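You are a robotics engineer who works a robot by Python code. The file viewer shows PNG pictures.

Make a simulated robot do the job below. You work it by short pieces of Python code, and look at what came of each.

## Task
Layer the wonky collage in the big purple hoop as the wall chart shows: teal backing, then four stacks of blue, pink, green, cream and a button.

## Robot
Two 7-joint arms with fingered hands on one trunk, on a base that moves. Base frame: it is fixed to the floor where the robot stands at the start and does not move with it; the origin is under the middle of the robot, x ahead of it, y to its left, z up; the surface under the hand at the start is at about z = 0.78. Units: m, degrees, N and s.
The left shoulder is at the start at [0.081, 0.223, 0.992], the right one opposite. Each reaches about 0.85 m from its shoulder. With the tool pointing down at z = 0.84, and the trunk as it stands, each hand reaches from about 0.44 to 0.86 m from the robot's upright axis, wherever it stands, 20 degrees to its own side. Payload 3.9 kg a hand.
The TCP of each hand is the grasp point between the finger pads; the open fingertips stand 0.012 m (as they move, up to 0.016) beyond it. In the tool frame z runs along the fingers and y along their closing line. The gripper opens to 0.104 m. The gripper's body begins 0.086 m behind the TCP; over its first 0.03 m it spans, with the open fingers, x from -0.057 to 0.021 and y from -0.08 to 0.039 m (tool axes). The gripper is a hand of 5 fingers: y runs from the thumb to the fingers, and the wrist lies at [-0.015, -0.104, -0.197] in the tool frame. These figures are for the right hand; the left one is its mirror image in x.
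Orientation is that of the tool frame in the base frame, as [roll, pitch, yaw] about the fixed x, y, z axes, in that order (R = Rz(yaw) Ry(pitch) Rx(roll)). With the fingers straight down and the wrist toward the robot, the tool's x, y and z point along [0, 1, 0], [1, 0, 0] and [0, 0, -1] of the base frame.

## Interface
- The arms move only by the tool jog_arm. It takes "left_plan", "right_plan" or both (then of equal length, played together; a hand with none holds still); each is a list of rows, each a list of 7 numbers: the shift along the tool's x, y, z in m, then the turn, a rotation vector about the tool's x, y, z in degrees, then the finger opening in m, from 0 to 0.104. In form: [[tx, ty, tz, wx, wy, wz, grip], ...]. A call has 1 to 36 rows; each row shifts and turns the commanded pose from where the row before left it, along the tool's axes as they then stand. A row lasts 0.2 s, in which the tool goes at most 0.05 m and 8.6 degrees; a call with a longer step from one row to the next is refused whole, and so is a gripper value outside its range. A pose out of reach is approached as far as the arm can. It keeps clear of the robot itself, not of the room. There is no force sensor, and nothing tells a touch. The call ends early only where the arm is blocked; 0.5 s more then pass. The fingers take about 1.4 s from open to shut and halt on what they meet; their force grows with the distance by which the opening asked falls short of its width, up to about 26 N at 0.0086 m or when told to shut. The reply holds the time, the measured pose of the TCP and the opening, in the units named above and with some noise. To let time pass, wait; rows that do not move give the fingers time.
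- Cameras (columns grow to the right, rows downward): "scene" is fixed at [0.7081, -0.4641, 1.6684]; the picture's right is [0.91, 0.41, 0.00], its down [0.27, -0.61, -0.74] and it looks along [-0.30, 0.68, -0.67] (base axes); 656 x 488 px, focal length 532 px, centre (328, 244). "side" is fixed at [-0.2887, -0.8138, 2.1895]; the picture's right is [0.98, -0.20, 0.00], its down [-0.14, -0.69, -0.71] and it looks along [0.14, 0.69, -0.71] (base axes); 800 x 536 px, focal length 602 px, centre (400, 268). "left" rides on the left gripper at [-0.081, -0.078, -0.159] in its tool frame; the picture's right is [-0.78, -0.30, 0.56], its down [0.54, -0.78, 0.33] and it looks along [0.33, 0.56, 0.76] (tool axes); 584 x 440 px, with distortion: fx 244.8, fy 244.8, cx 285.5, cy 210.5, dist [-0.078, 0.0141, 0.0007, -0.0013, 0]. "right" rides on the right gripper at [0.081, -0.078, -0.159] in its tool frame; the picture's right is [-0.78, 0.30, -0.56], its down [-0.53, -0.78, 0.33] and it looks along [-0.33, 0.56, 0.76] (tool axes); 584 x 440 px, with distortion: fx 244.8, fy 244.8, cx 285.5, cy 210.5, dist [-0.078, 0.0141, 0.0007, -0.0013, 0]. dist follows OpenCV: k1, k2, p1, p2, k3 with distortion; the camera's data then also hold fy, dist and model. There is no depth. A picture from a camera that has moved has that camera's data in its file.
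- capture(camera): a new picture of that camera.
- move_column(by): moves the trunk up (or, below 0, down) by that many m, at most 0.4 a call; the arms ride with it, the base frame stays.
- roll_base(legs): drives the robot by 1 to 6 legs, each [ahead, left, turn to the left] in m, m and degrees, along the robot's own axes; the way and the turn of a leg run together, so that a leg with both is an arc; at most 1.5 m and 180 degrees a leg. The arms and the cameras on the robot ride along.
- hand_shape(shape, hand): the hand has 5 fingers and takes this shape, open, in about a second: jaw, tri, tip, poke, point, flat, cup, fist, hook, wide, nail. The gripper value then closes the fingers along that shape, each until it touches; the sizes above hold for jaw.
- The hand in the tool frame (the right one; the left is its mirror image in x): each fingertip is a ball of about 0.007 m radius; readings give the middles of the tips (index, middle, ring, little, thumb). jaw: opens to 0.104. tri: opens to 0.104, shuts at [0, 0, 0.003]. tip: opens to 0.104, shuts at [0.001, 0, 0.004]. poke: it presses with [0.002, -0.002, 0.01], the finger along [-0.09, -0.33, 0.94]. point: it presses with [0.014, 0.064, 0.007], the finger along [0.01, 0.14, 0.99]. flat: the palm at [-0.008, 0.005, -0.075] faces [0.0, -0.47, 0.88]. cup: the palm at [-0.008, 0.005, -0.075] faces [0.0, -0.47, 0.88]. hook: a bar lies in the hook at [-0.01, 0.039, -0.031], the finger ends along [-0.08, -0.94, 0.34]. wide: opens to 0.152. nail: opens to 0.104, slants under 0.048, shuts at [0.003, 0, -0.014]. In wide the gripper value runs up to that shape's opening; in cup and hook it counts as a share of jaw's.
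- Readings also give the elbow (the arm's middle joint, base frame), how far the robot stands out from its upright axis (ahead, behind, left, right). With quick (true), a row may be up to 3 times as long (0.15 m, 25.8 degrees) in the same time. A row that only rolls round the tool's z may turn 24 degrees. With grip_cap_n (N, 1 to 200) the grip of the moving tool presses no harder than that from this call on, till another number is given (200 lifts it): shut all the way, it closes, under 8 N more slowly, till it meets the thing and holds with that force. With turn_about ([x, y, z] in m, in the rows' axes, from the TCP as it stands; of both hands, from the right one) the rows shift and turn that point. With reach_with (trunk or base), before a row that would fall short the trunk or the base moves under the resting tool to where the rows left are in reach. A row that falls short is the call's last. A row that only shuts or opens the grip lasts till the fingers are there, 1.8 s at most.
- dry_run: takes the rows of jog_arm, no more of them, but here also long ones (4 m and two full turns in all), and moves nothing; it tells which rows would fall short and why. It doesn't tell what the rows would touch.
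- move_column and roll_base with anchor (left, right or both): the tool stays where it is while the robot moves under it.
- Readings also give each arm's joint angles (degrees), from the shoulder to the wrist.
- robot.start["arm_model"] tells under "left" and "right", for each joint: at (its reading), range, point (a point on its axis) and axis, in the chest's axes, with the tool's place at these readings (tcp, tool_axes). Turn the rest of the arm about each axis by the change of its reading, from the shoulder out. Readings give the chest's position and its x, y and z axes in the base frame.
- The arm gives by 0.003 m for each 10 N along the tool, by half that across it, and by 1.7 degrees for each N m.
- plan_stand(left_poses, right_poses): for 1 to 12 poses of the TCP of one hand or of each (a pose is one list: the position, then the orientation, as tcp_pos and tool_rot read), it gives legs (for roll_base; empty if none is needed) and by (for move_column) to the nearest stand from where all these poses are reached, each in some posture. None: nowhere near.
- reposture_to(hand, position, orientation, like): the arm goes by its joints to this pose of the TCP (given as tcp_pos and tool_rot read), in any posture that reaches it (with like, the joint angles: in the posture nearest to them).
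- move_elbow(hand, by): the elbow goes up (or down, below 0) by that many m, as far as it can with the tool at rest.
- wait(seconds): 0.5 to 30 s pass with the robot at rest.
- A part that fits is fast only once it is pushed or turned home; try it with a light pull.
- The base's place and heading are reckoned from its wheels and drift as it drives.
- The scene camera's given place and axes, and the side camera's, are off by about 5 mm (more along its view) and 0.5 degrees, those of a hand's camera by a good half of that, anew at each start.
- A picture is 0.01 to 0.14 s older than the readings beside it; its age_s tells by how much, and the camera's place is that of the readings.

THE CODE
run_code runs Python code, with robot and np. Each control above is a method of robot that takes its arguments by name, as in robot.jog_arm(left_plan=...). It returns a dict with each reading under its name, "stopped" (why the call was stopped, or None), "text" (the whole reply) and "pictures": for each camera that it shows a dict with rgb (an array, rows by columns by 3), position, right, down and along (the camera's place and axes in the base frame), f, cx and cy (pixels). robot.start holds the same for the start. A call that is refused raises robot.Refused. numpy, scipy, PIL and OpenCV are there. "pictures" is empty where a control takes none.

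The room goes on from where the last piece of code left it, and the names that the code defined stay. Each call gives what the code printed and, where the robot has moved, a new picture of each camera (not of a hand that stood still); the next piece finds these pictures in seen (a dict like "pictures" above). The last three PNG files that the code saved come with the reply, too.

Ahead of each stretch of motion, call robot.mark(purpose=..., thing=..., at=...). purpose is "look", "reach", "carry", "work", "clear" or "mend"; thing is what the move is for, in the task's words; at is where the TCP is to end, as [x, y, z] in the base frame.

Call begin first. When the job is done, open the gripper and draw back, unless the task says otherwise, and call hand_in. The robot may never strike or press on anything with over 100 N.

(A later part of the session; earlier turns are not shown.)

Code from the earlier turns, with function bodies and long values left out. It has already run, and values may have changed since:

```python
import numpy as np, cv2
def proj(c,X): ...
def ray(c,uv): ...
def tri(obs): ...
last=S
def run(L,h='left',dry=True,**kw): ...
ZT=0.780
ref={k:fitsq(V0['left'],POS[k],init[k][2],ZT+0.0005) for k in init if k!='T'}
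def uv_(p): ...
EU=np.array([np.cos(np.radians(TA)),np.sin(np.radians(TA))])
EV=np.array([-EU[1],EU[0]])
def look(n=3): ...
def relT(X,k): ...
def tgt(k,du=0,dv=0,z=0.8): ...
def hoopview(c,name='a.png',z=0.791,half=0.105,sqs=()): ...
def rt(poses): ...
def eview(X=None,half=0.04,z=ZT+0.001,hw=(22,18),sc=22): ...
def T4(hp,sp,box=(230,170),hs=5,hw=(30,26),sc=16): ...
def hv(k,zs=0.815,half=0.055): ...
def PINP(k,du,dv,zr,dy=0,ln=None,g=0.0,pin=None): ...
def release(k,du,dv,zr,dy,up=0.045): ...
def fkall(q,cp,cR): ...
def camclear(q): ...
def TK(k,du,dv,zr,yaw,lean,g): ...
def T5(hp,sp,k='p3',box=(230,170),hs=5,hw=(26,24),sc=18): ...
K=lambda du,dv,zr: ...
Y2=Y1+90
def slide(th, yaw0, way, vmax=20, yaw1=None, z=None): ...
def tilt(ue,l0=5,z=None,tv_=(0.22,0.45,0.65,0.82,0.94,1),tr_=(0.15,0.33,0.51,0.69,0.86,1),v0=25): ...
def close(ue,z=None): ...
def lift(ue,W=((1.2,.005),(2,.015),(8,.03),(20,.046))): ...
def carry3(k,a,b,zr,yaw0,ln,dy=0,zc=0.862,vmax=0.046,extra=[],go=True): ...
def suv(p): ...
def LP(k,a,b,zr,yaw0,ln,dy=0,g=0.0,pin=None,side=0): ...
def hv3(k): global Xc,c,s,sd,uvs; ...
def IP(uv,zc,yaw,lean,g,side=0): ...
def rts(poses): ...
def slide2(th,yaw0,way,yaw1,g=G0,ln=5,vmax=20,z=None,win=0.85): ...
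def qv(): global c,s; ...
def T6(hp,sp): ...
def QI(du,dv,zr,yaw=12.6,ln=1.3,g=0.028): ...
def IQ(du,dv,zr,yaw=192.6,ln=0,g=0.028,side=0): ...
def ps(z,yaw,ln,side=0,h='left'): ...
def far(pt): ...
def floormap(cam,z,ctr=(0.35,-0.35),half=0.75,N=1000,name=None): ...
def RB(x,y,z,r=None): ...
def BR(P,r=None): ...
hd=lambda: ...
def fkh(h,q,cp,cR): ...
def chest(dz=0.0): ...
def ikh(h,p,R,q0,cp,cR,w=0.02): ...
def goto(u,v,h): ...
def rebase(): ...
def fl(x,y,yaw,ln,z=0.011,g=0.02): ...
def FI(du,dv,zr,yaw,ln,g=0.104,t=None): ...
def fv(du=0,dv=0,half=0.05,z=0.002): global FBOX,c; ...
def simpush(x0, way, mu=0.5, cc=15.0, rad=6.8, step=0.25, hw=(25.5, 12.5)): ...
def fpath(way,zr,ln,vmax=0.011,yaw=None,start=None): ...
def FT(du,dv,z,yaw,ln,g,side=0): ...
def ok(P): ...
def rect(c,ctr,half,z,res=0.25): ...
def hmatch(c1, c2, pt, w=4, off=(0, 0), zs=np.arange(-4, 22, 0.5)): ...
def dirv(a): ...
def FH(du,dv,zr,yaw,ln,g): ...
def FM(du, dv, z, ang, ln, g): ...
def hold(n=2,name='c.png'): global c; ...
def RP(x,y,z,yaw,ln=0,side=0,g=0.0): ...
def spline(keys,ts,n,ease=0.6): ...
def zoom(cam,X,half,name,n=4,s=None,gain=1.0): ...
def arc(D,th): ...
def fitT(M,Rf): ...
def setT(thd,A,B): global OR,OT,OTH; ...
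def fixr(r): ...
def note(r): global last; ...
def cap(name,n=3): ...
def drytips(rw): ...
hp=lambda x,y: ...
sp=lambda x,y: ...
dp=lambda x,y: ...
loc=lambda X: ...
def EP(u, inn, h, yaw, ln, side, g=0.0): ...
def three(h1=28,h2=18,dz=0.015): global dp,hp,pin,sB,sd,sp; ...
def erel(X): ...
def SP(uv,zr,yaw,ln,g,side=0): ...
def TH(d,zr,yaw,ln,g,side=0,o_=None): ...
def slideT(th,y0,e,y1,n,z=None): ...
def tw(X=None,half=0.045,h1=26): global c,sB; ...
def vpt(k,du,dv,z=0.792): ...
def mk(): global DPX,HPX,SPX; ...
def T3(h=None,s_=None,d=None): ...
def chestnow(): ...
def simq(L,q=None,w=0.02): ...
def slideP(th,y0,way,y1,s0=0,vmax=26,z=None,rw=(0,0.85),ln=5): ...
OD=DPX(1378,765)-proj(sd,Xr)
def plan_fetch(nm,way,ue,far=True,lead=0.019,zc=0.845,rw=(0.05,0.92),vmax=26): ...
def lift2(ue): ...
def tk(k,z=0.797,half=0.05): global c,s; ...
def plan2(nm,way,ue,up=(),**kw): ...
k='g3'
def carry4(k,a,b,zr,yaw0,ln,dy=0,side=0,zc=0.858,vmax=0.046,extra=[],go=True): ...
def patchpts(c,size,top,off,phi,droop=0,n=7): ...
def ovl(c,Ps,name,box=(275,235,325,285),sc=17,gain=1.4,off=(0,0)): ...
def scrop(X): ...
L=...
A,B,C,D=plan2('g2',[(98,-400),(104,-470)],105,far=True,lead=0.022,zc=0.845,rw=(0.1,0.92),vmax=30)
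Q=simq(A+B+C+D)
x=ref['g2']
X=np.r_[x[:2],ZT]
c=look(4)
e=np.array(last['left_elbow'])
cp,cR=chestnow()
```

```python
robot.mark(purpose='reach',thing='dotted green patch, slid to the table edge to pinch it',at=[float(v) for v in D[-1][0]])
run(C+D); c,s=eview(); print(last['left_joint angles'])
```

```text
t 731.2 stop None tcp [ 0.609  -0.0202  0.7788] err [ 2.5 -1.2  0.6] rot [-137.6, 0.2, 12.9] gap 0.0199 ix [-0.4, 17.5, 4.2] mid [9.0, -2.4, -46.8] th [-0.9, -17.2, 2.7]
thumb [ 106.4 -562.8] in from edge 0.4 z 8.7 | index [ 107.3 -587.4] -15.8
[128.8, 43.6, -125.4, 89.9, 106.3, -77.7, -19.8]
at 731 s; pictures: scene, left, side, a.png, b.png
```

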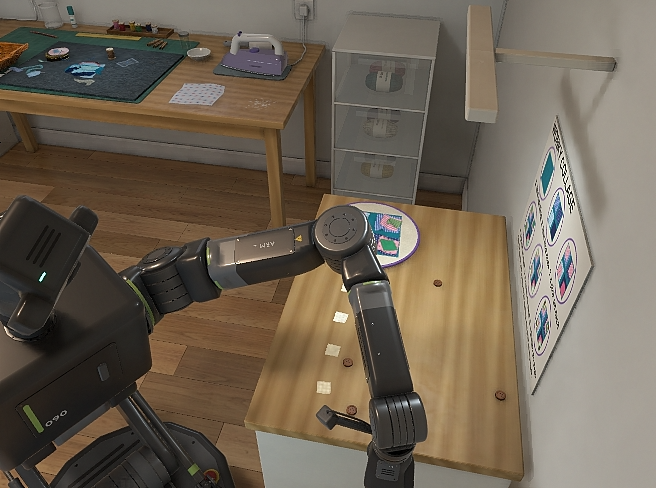

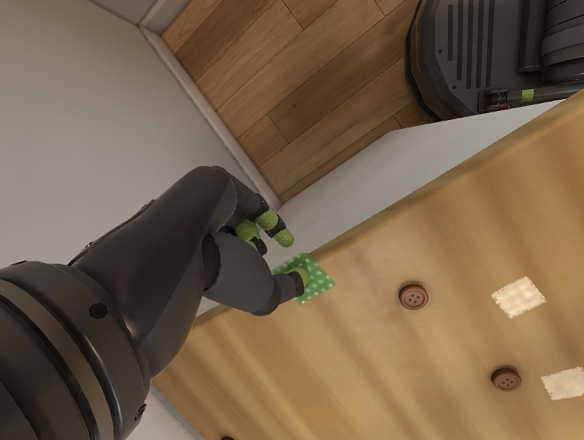

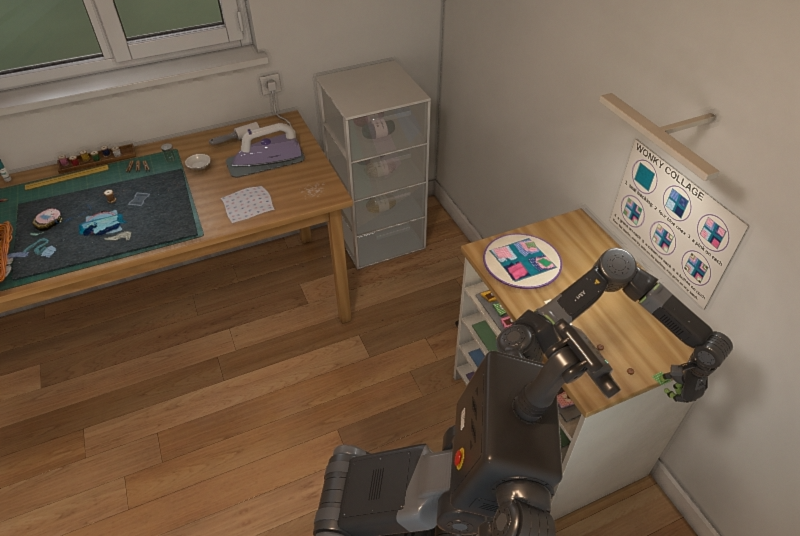

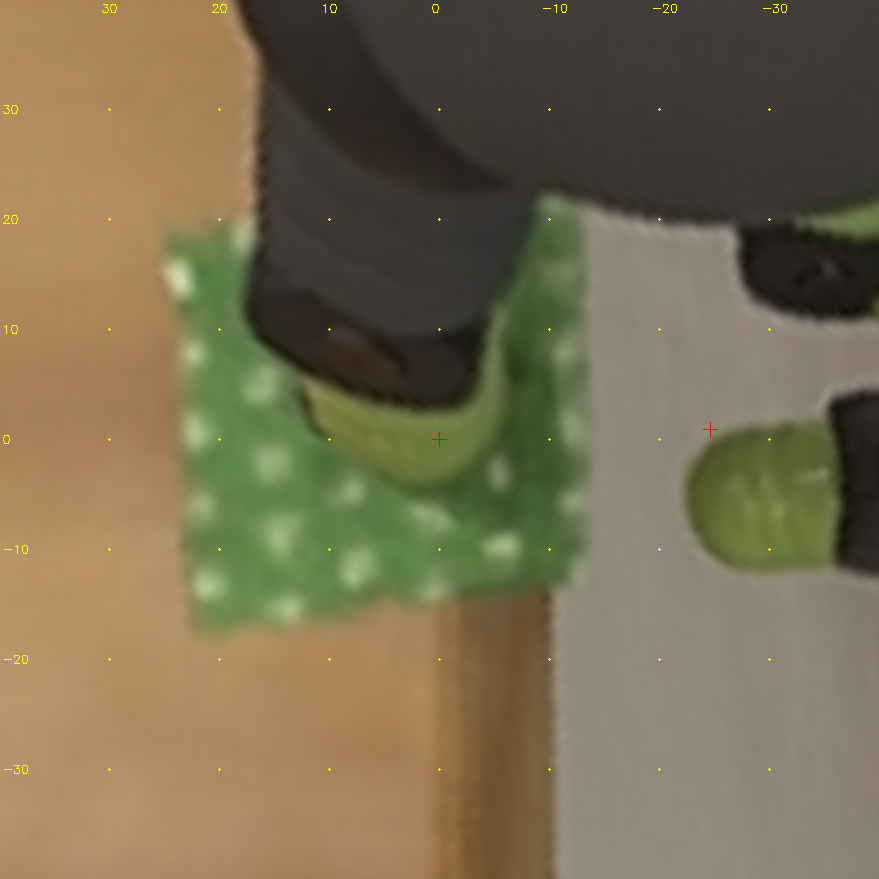

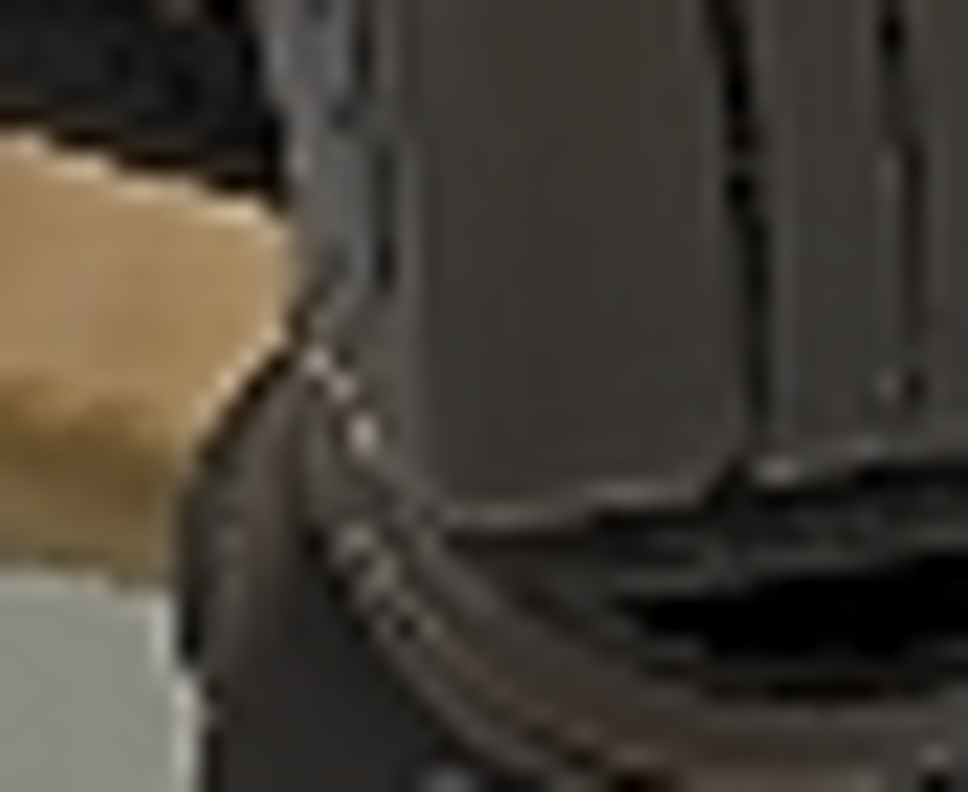

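```python
run(close(105)+lift2(105),grip_cap_n=8); hold(3); tips=np.array(last['left_fingertips'])
sd=zoom('side',c['tcp']-[0,0,0.01],16,'a.png',n=10,s=26,gain=1.4)
```

```text
t 734.2 stop None tcp [0.6018 0.0079 0.8223] err [ 1.   0.  -2.5] rot [-137.8, 0.1, 12.7] gap 0.0 ix [-0.9, 5.4, 3.9] mid [8.2, -3.3, -58.4] th [-0.2, -7.9, 4.3]
at 737 s; pictures: scene, left, side, c.png, a.png
```

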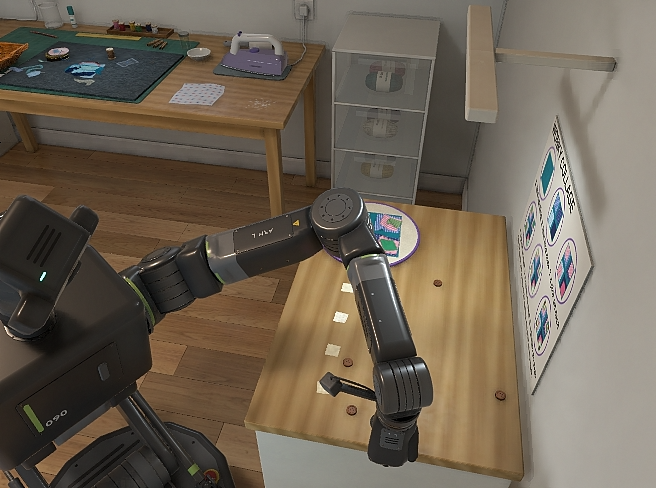

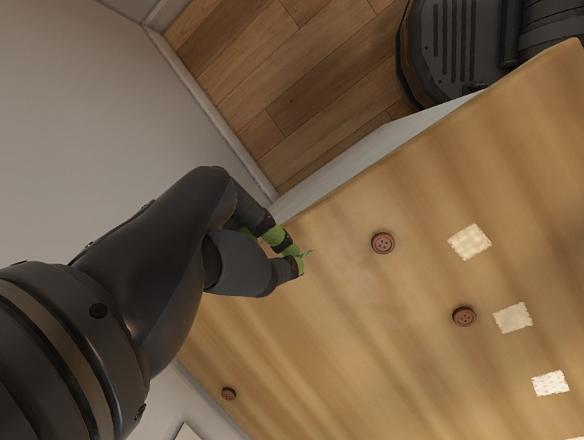

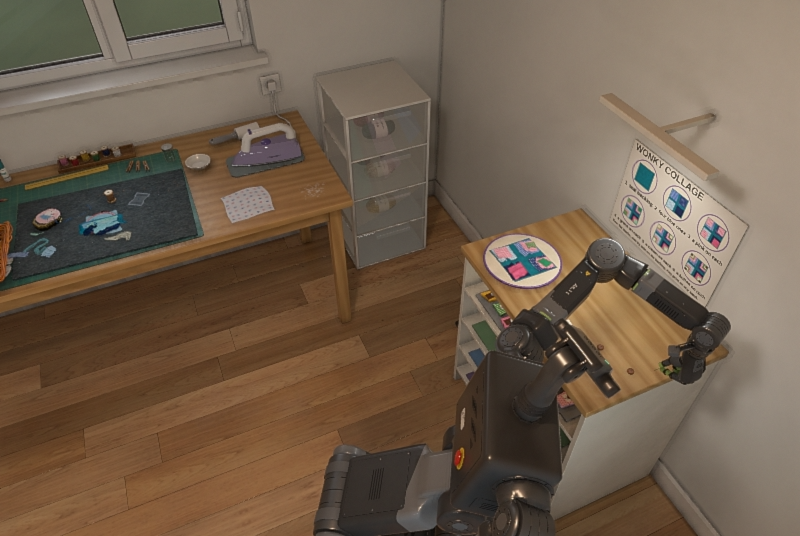

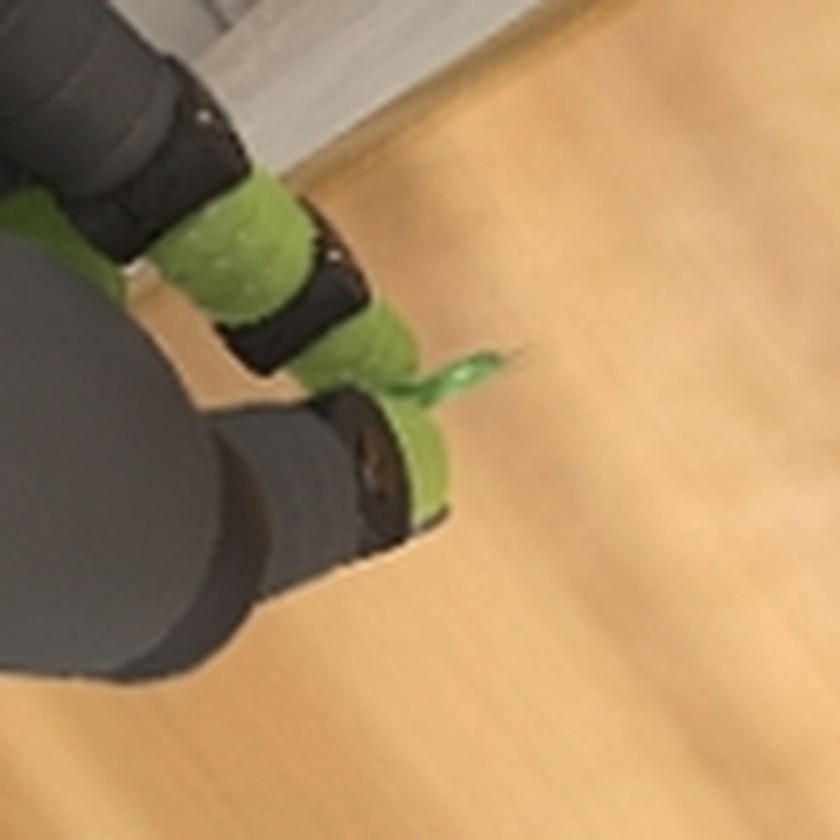

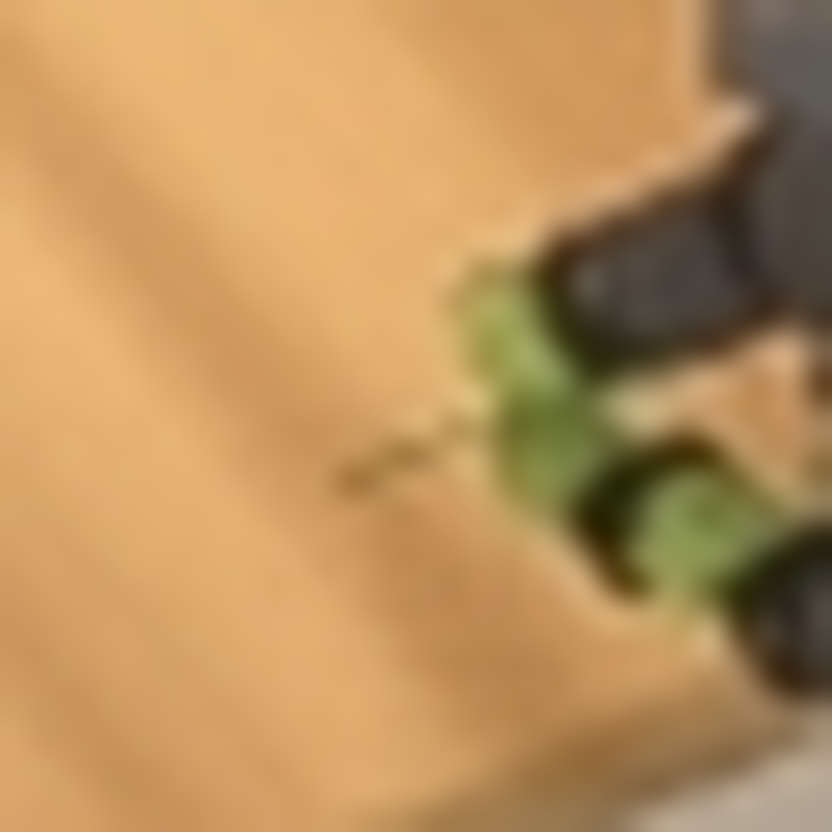

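```python
def hang(hp,sp,pp,half=16,sc=26):
    q=proj(sd,c['tcp']-[0,0,0.01]).astype(int)-half; P=c['tcp']+c['R']@((c['tips'][0]+c['tips'][4])/2)
    f=lambda p:q+(np.array(p)+0.5)/sc-0.5; off=f(pp)-proj(sd,P)
    X,e=tri([(c,np.array([240,200])+(np.array(hp)+0.5)/7-0.5),(sd,f(sp)-off)]); d=(X-P)*1000
    print('off',off.round(1),'tool',(c['R'].T@d).round(1),'uvz',np.round([d[:2]@EU,d[:2]@EV,d[2]],1),'len',np.linalg.norm(d).round(1),e)
hang((527,346),(330,490),(535,385))
```

```text
off [3.6 0.6] tool [-10.4   9.6  25.1] uvz [-10.6   9.6 -25. ] len 28.8 [array([-0.5, -0.4]), array([-0.1, -0.1])]
at 737 s; pictures: none, as the robot has not moved
```

```python
PIN=(tips[0]+tips[4])/2; k='g1'
robot.mark(purpose='carry',thing='green patch onto stack 1',at=[float(v) for v in LP(k,0,0,21,Y2,-38,8)[0]])
carry4(k,-18,-3,39,Y2,-37,8,0,zc=0.85)
hv3(k)
```

```text
24 OK
t 742.8 stop None tcp [0.33   0.459  0.8316] err [-0.7 -2.7 -0.9] rot [-142.9, -0.1, 110.4] gap 0.0 ix [-0.9, 5.4, 3.9] mid [9.0, -3.1, -59.2] th [0.6, -8.3, 3.5]
tcp rel [-15.5  -4.8  40.4] [98.1, 126.6, -78.4, 84.9, 93.0, -96.9, -2.0]
pinch [-18.8  -5.9  37.9]
at 750 s; pictures: scene, left, side, a.png, c.png, b.png
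```

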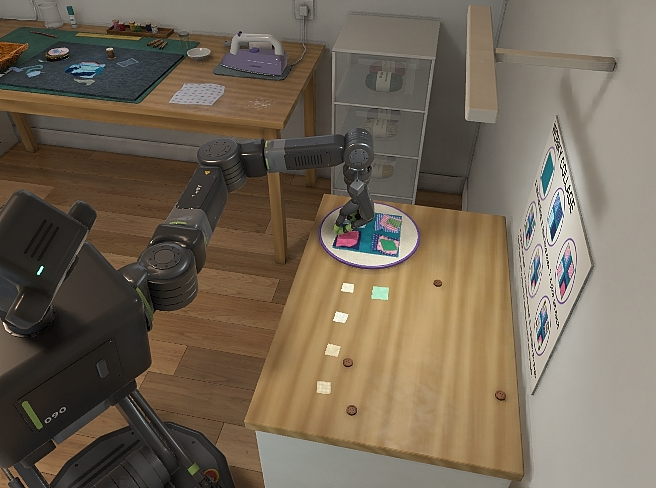

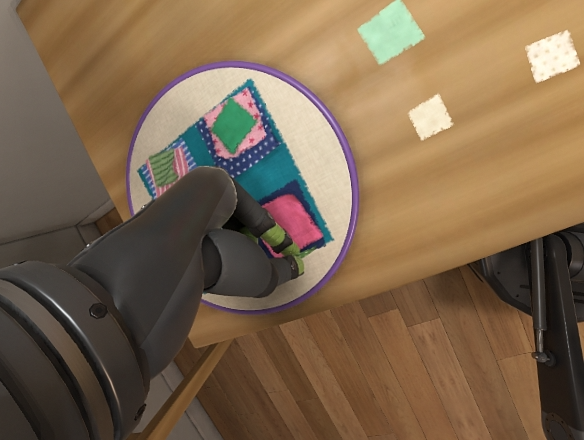

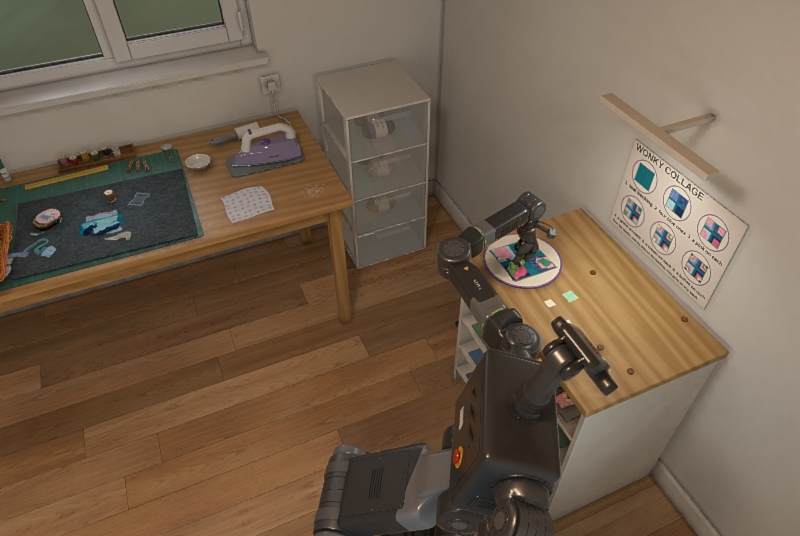

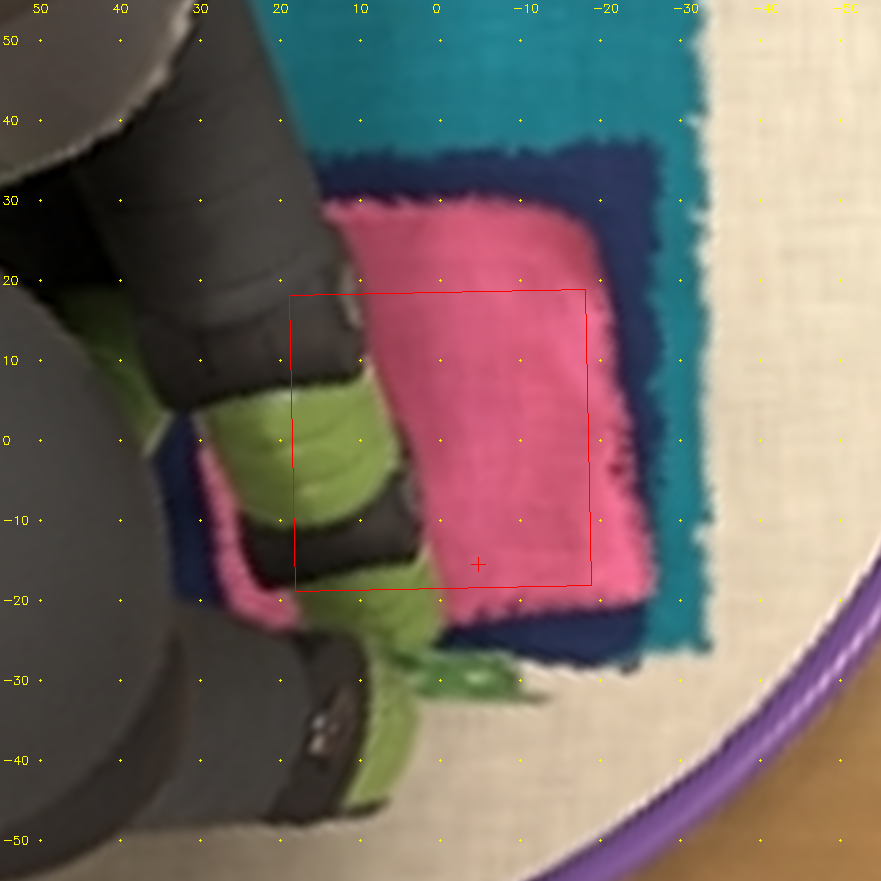

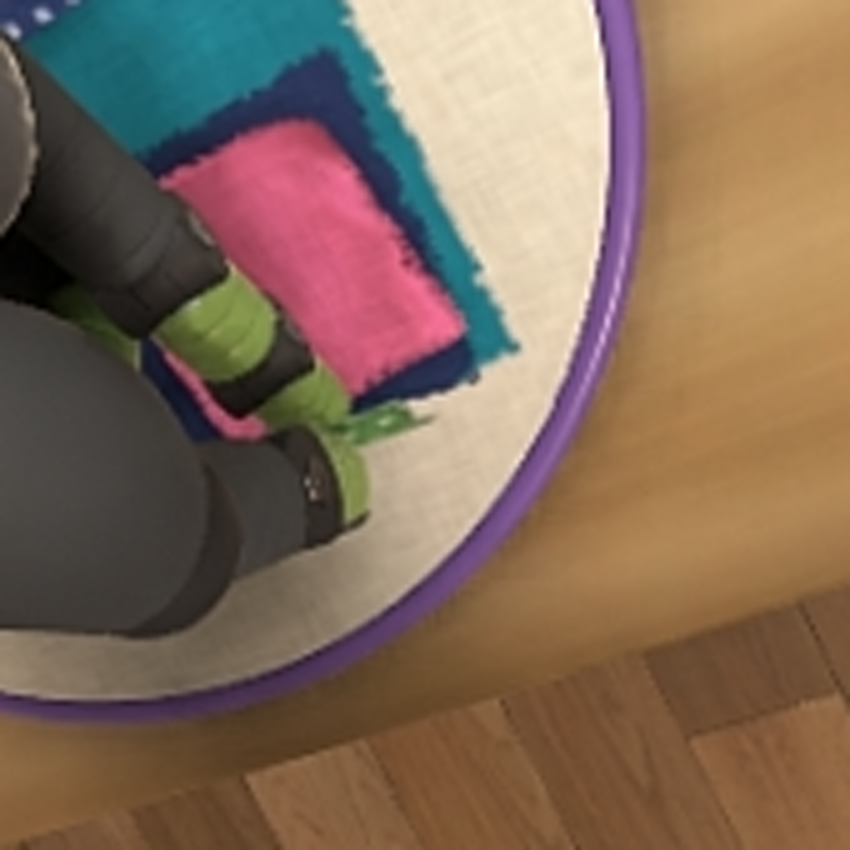

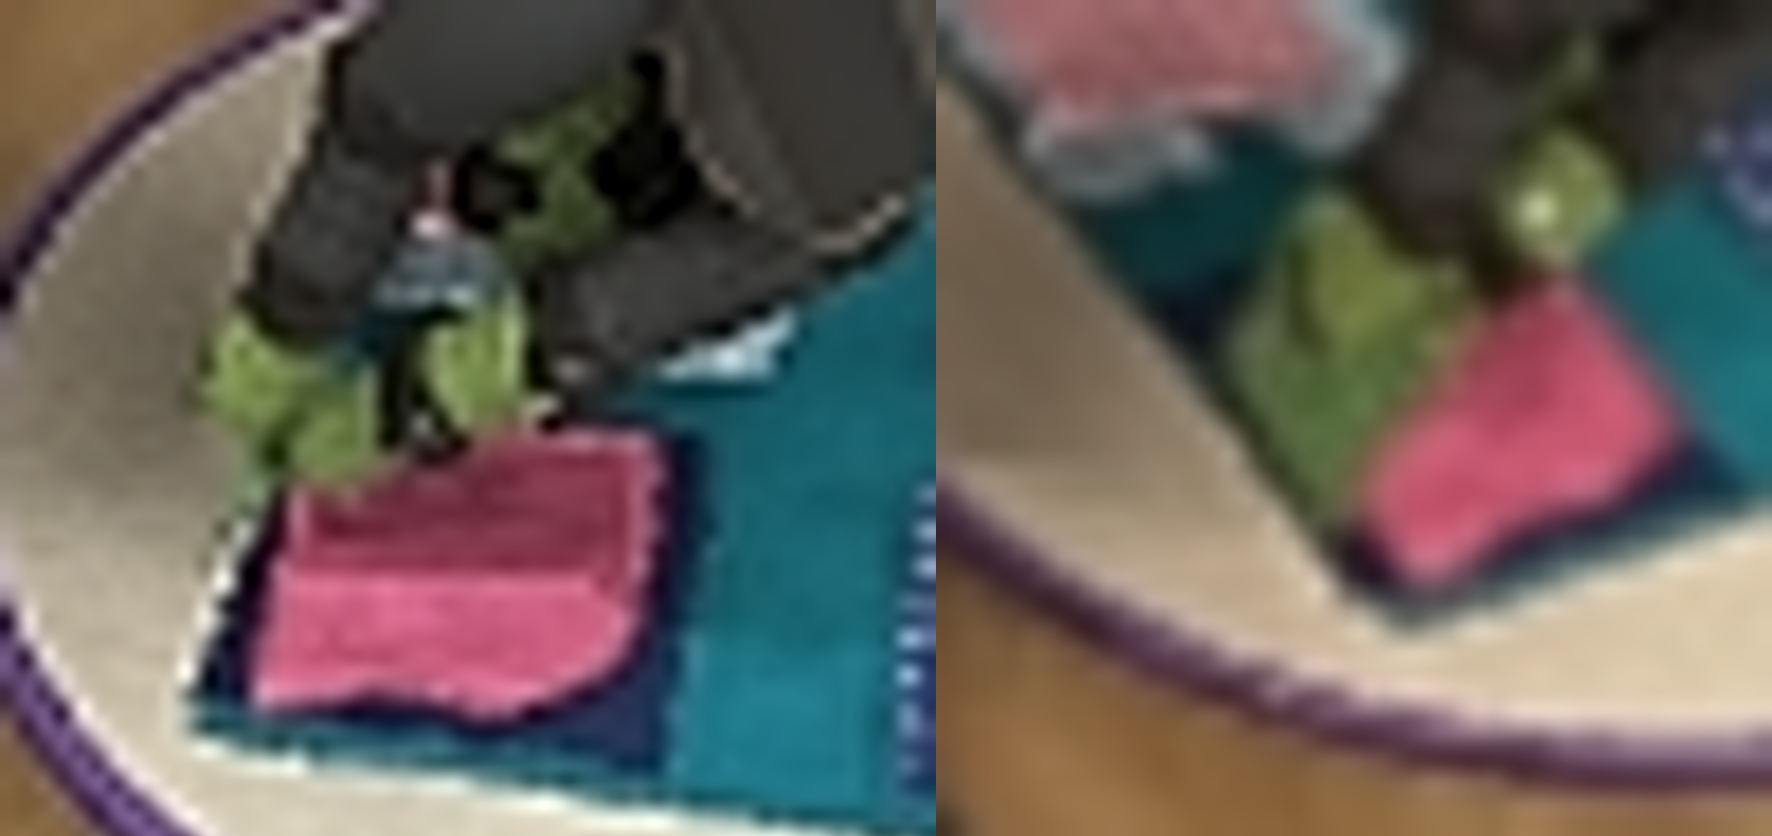

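```python
mk()
print('BR',T3((-32.3,-13.5),None,(1325,545)))
print('TR',T3((-27,-8),None,(1490,290)))
print('pink near-right',T3((-20,-26),(250,708),(1430,590)))
def sideray(px,zs):
    r=ray(sd,np.array(DPX(*px)-OD,float))
    return [relT(sd['position']+r*(0.791+z/1000-sd['position'][2])/r[2],k).tolist() for z in zs]
print('BL',sideray((1222,350),(10,15,20,25)))
print('TL',sideray((1320,185),(40,45,50)))
```

```text
BR ([-30.1, -16.3, 5.5], [[1.0, -1.3], [-0.3, -0.3]])
TR ([-12.8, -25.1, 56.4], [[-1.4, 1.9], [0.4, 0.3]])
pink near-right ([-18.5, -27.5, 0.3], [[0.8, -2.3], [-0.0, -0.5], [-0.4, 0.0]])
BL [[-26.2, 19.4, 10.0], [-29.2, 15.3, 15.0], [-32.3, 11.2, 20.0], [-35.4, 7.1, 25.0]]
TL [[-14.1, 19.0, 40.0], [-17.3, 14.8, 45.0], [-20.5, 10.6, 50.0]]
at 750 s; pictures: none, as the robot has not moved
```

```python
W=((-14,-3,38,13),(-9,-2.3,34.5,17),(-4,-1.6,30,18),(0.2,-1,25.7,18),(3,-0.6,22,18))
L=[LP(k,a,b,z,Y2,-38,dy) for a,b,z,dy in W]
run(L); hv3(k)
```

```text
t 756.5 stop None tcp [0.3498 0.4667 0.8152] err [-0.5 -2.5 -0.3] rot [-142.1, 0.3, 120.8] gap 0.0 ix [-1.0, 5.8, 5.5] mid [9.0, -3.1, -59.2] th [0.2, -6.8, 3.9]
tcp rel [ 6.2 -1.2 24.2] [97.7, 122.9, -80.9, 79.2, 93.2, -94.9, 6.3]
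pinch [ 3.1 -2.9 21.7]
at 764 s; pictures: scene, left, side, a.png, c.png, b.png
```

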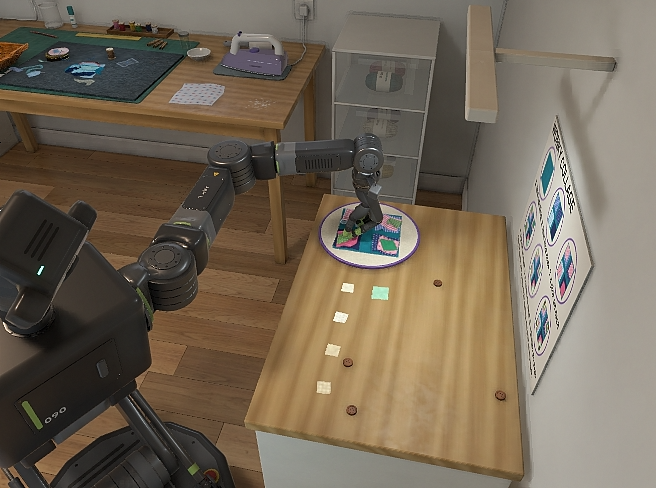

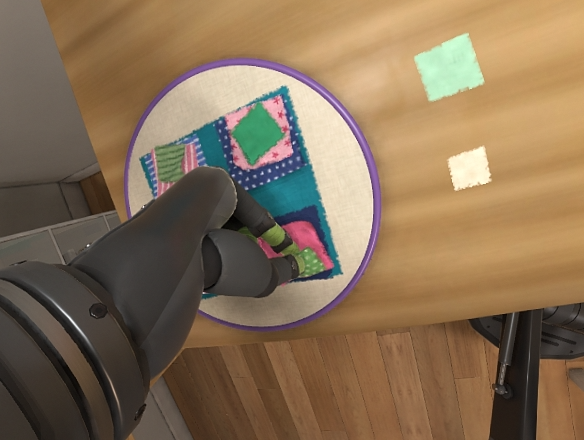

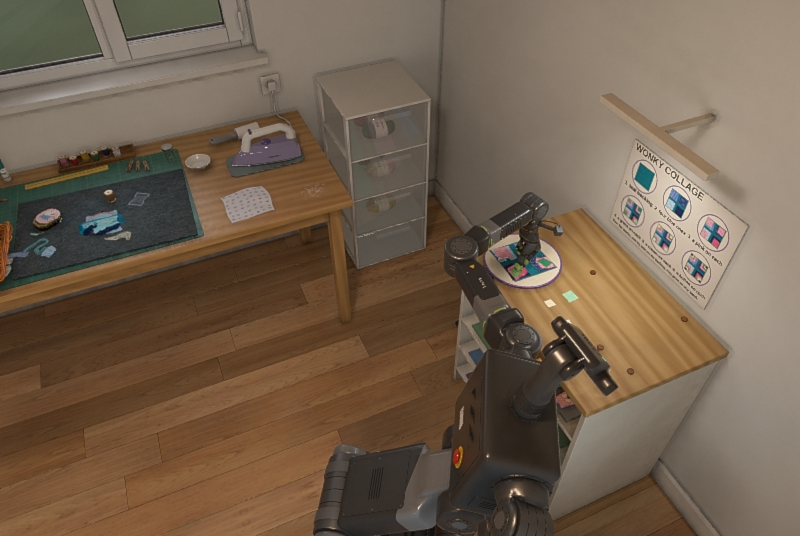

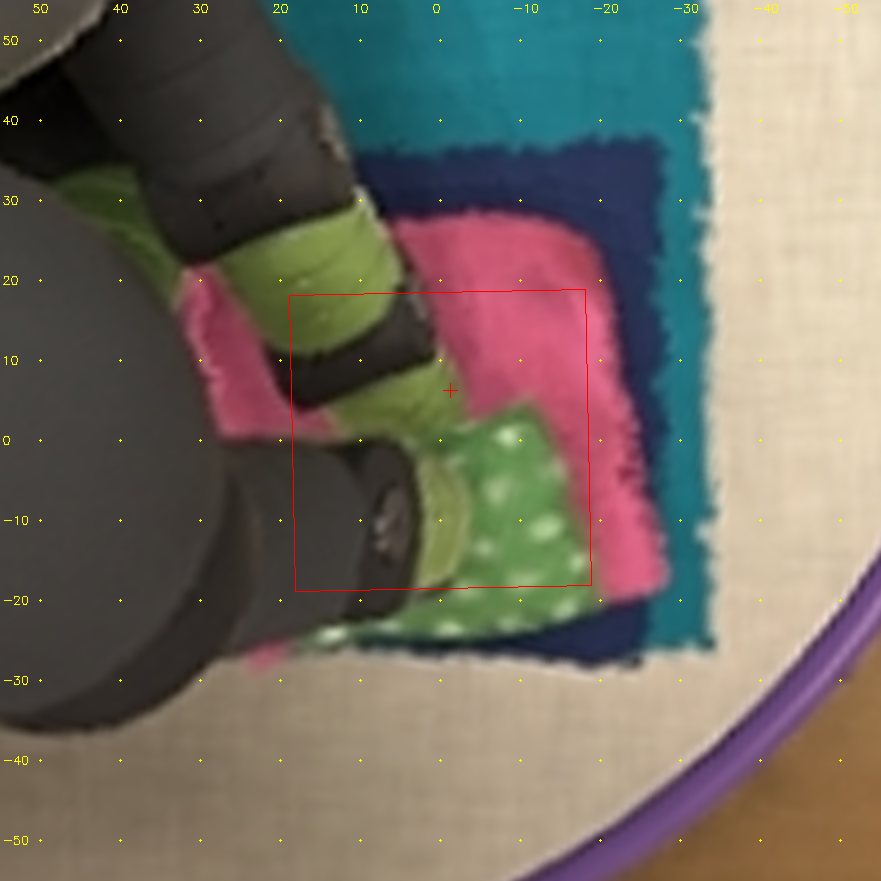

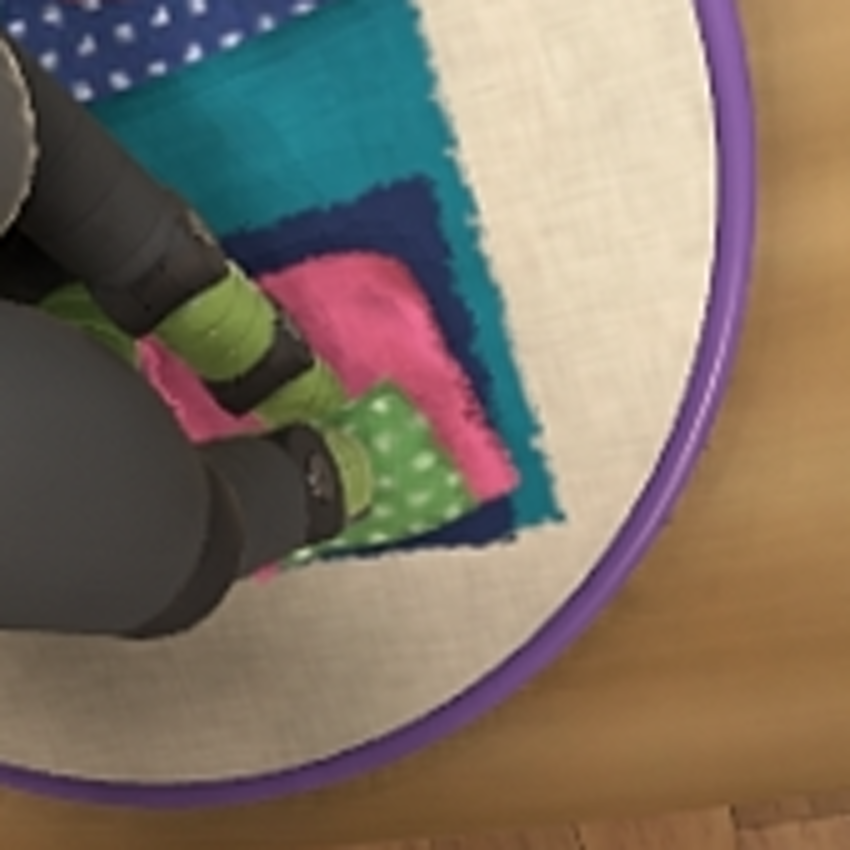

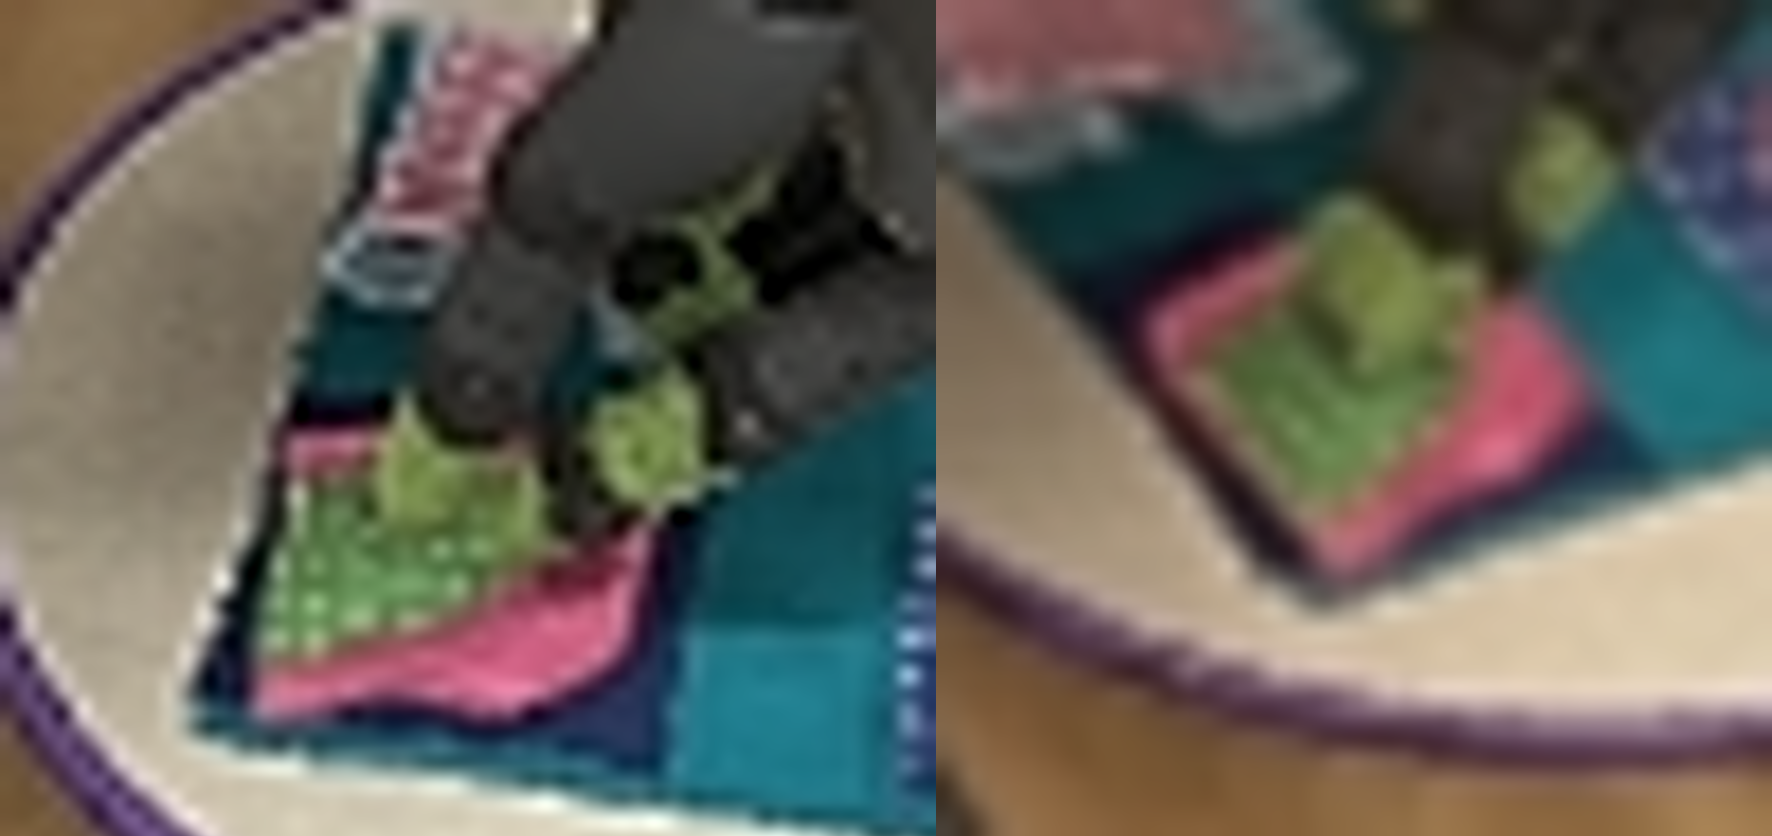

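```python
robot.mark(purpose='clear',thing='green patch on stack 1',at=[float(v) for v in LP(k,22,-10,48,Y2,-30,10,0.02)[0]])
L=[LP(k,a,b,z,Y2,ln,dy,g) for a,b,z,ln,dy,g in ((4,-1.3,22.5,-38,18,0.008),(4.3,-2.2,25,-38,18,0.016),(5,-3,28,-38,18,0.023),(10,-3,29.5,-38,17,0.023),(16,-4,36,-35,15,0.022),(22,-10,48,-30,10,0.02))]
run(L); tk(k,z=0.796)
```

```text
t 766.8 stop None tcp [0.3712 0.4611 0.8405] err [ 0.3 -2.5 -1.4] rot [-150.1, -0.2, 112.9] gap 0.0203 ix [-0.6, 16.3, 4.2] mid [8.3, -4.1, -47.3] th [0.5, -19.0, 2.2]
tcp rel [25.6 -9.9 50.1]
tip 4 [  8.3 -12.9  50.7]
tip 0 [37.6 -8.2 31.3]
at 767 s; pictures: scene, left, side, a.png, b.png
```

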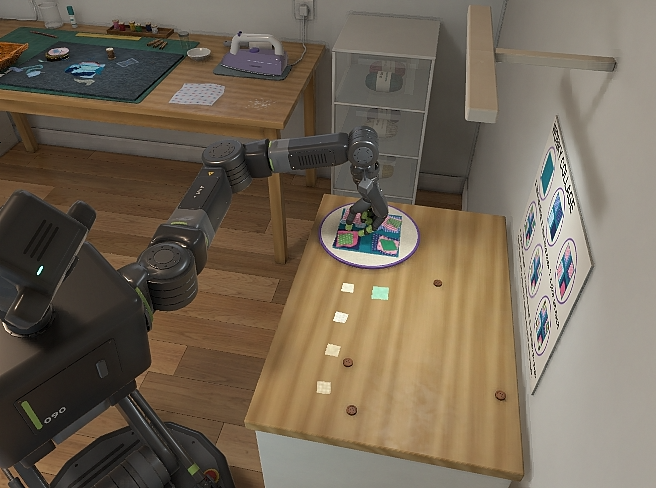

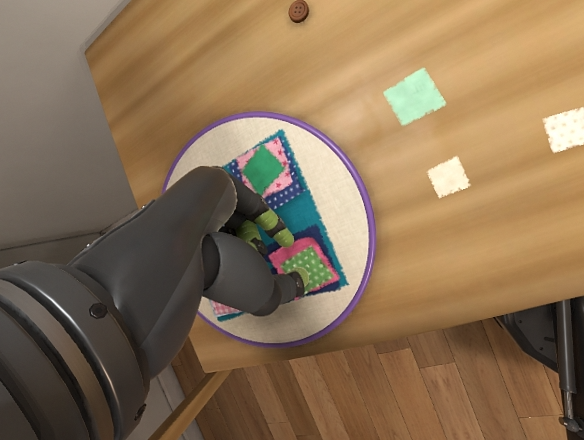

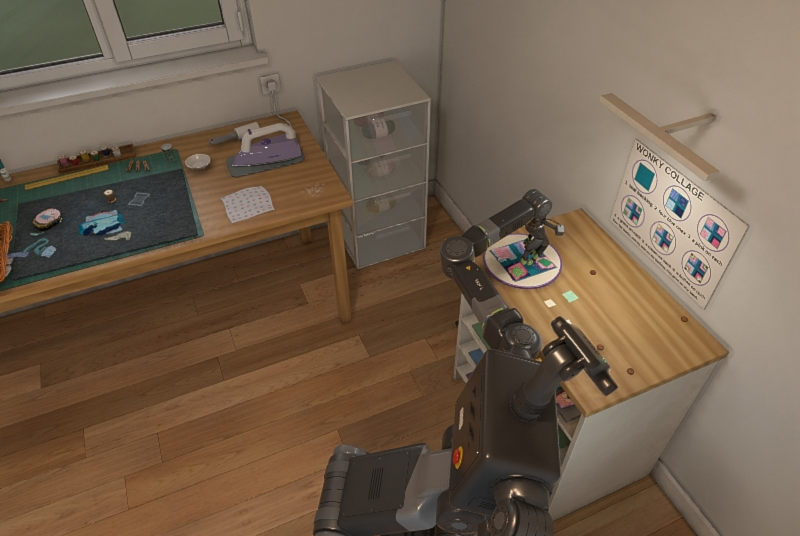

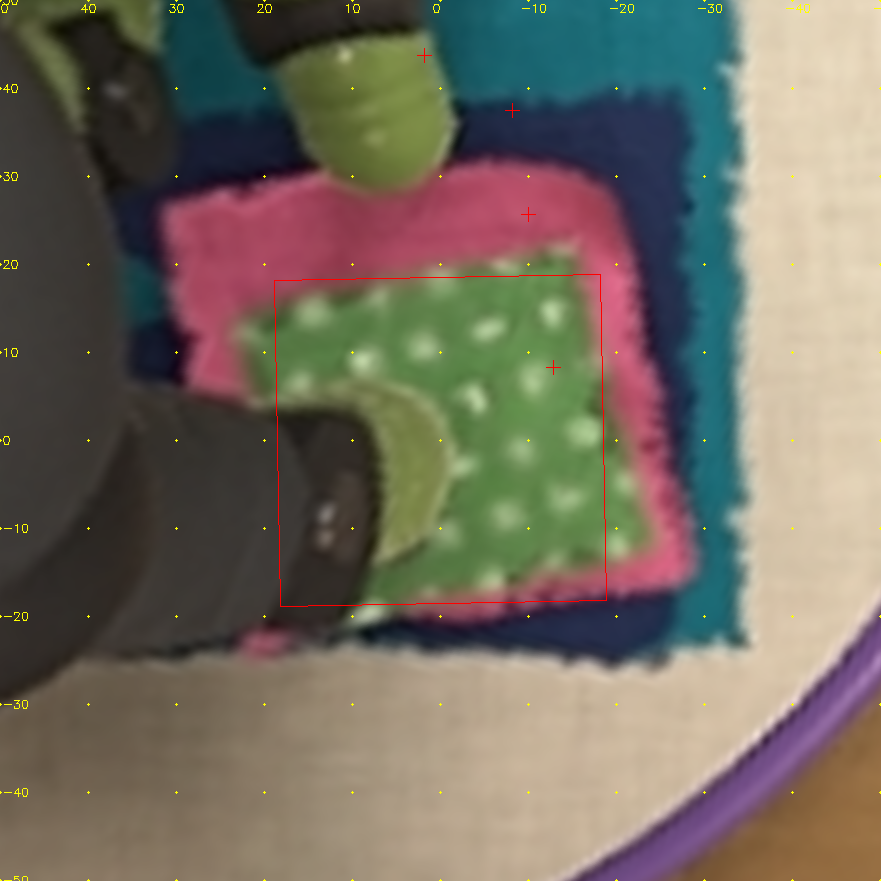

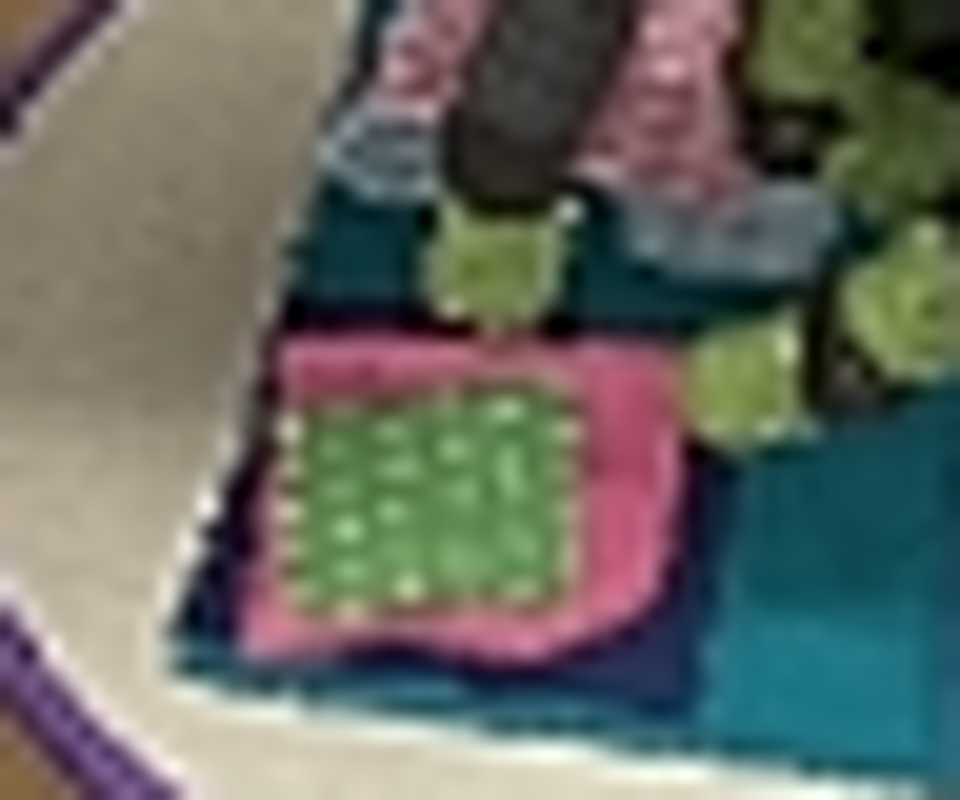

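```python
A,B,C,D=plan2('g1',[(98,-380),(104,-470)],105,far=True,lead=0.022,zc=0.842,rw=(0.15,0.92),vmax=32)
print(len(A),len(B),len(C),len(D)); print(rt(A+B+C))
x=ref['g1']; X=np.r_[x[:2],ZT]
robot.mark(purpose='reach',thing='mint green patch',at=[float(v) for v in B[-1][0]])
run(A+B); tw(X,half=0.04,h1=22); print(last['left_elbow'],uv_(last['left_elbow']))
```

```text
8 2 22 6
OK
t 769.1 stop None tcp [0.4957 0.3448 0.794 ] err [ 0.7 -2.   1.7] rot [175.0, 0.1, 107.2] gap 0.0206 ix [-0.6, 16.3, 4.2] mid [8.3, -4.1, -47.3] th [0.5, -19.0, 2.2]
ctr [  56.5 -196.9] index [30.8  0.9] 3.9 thumb [-4.5 -1.4] 2.8 cam [-68.4 -88.7] 165
[0.0722, 0.3449, 0.9603] [-343.9 -111.5]
at 769 s; pictures: scene, left, side, a.png, b.png
```

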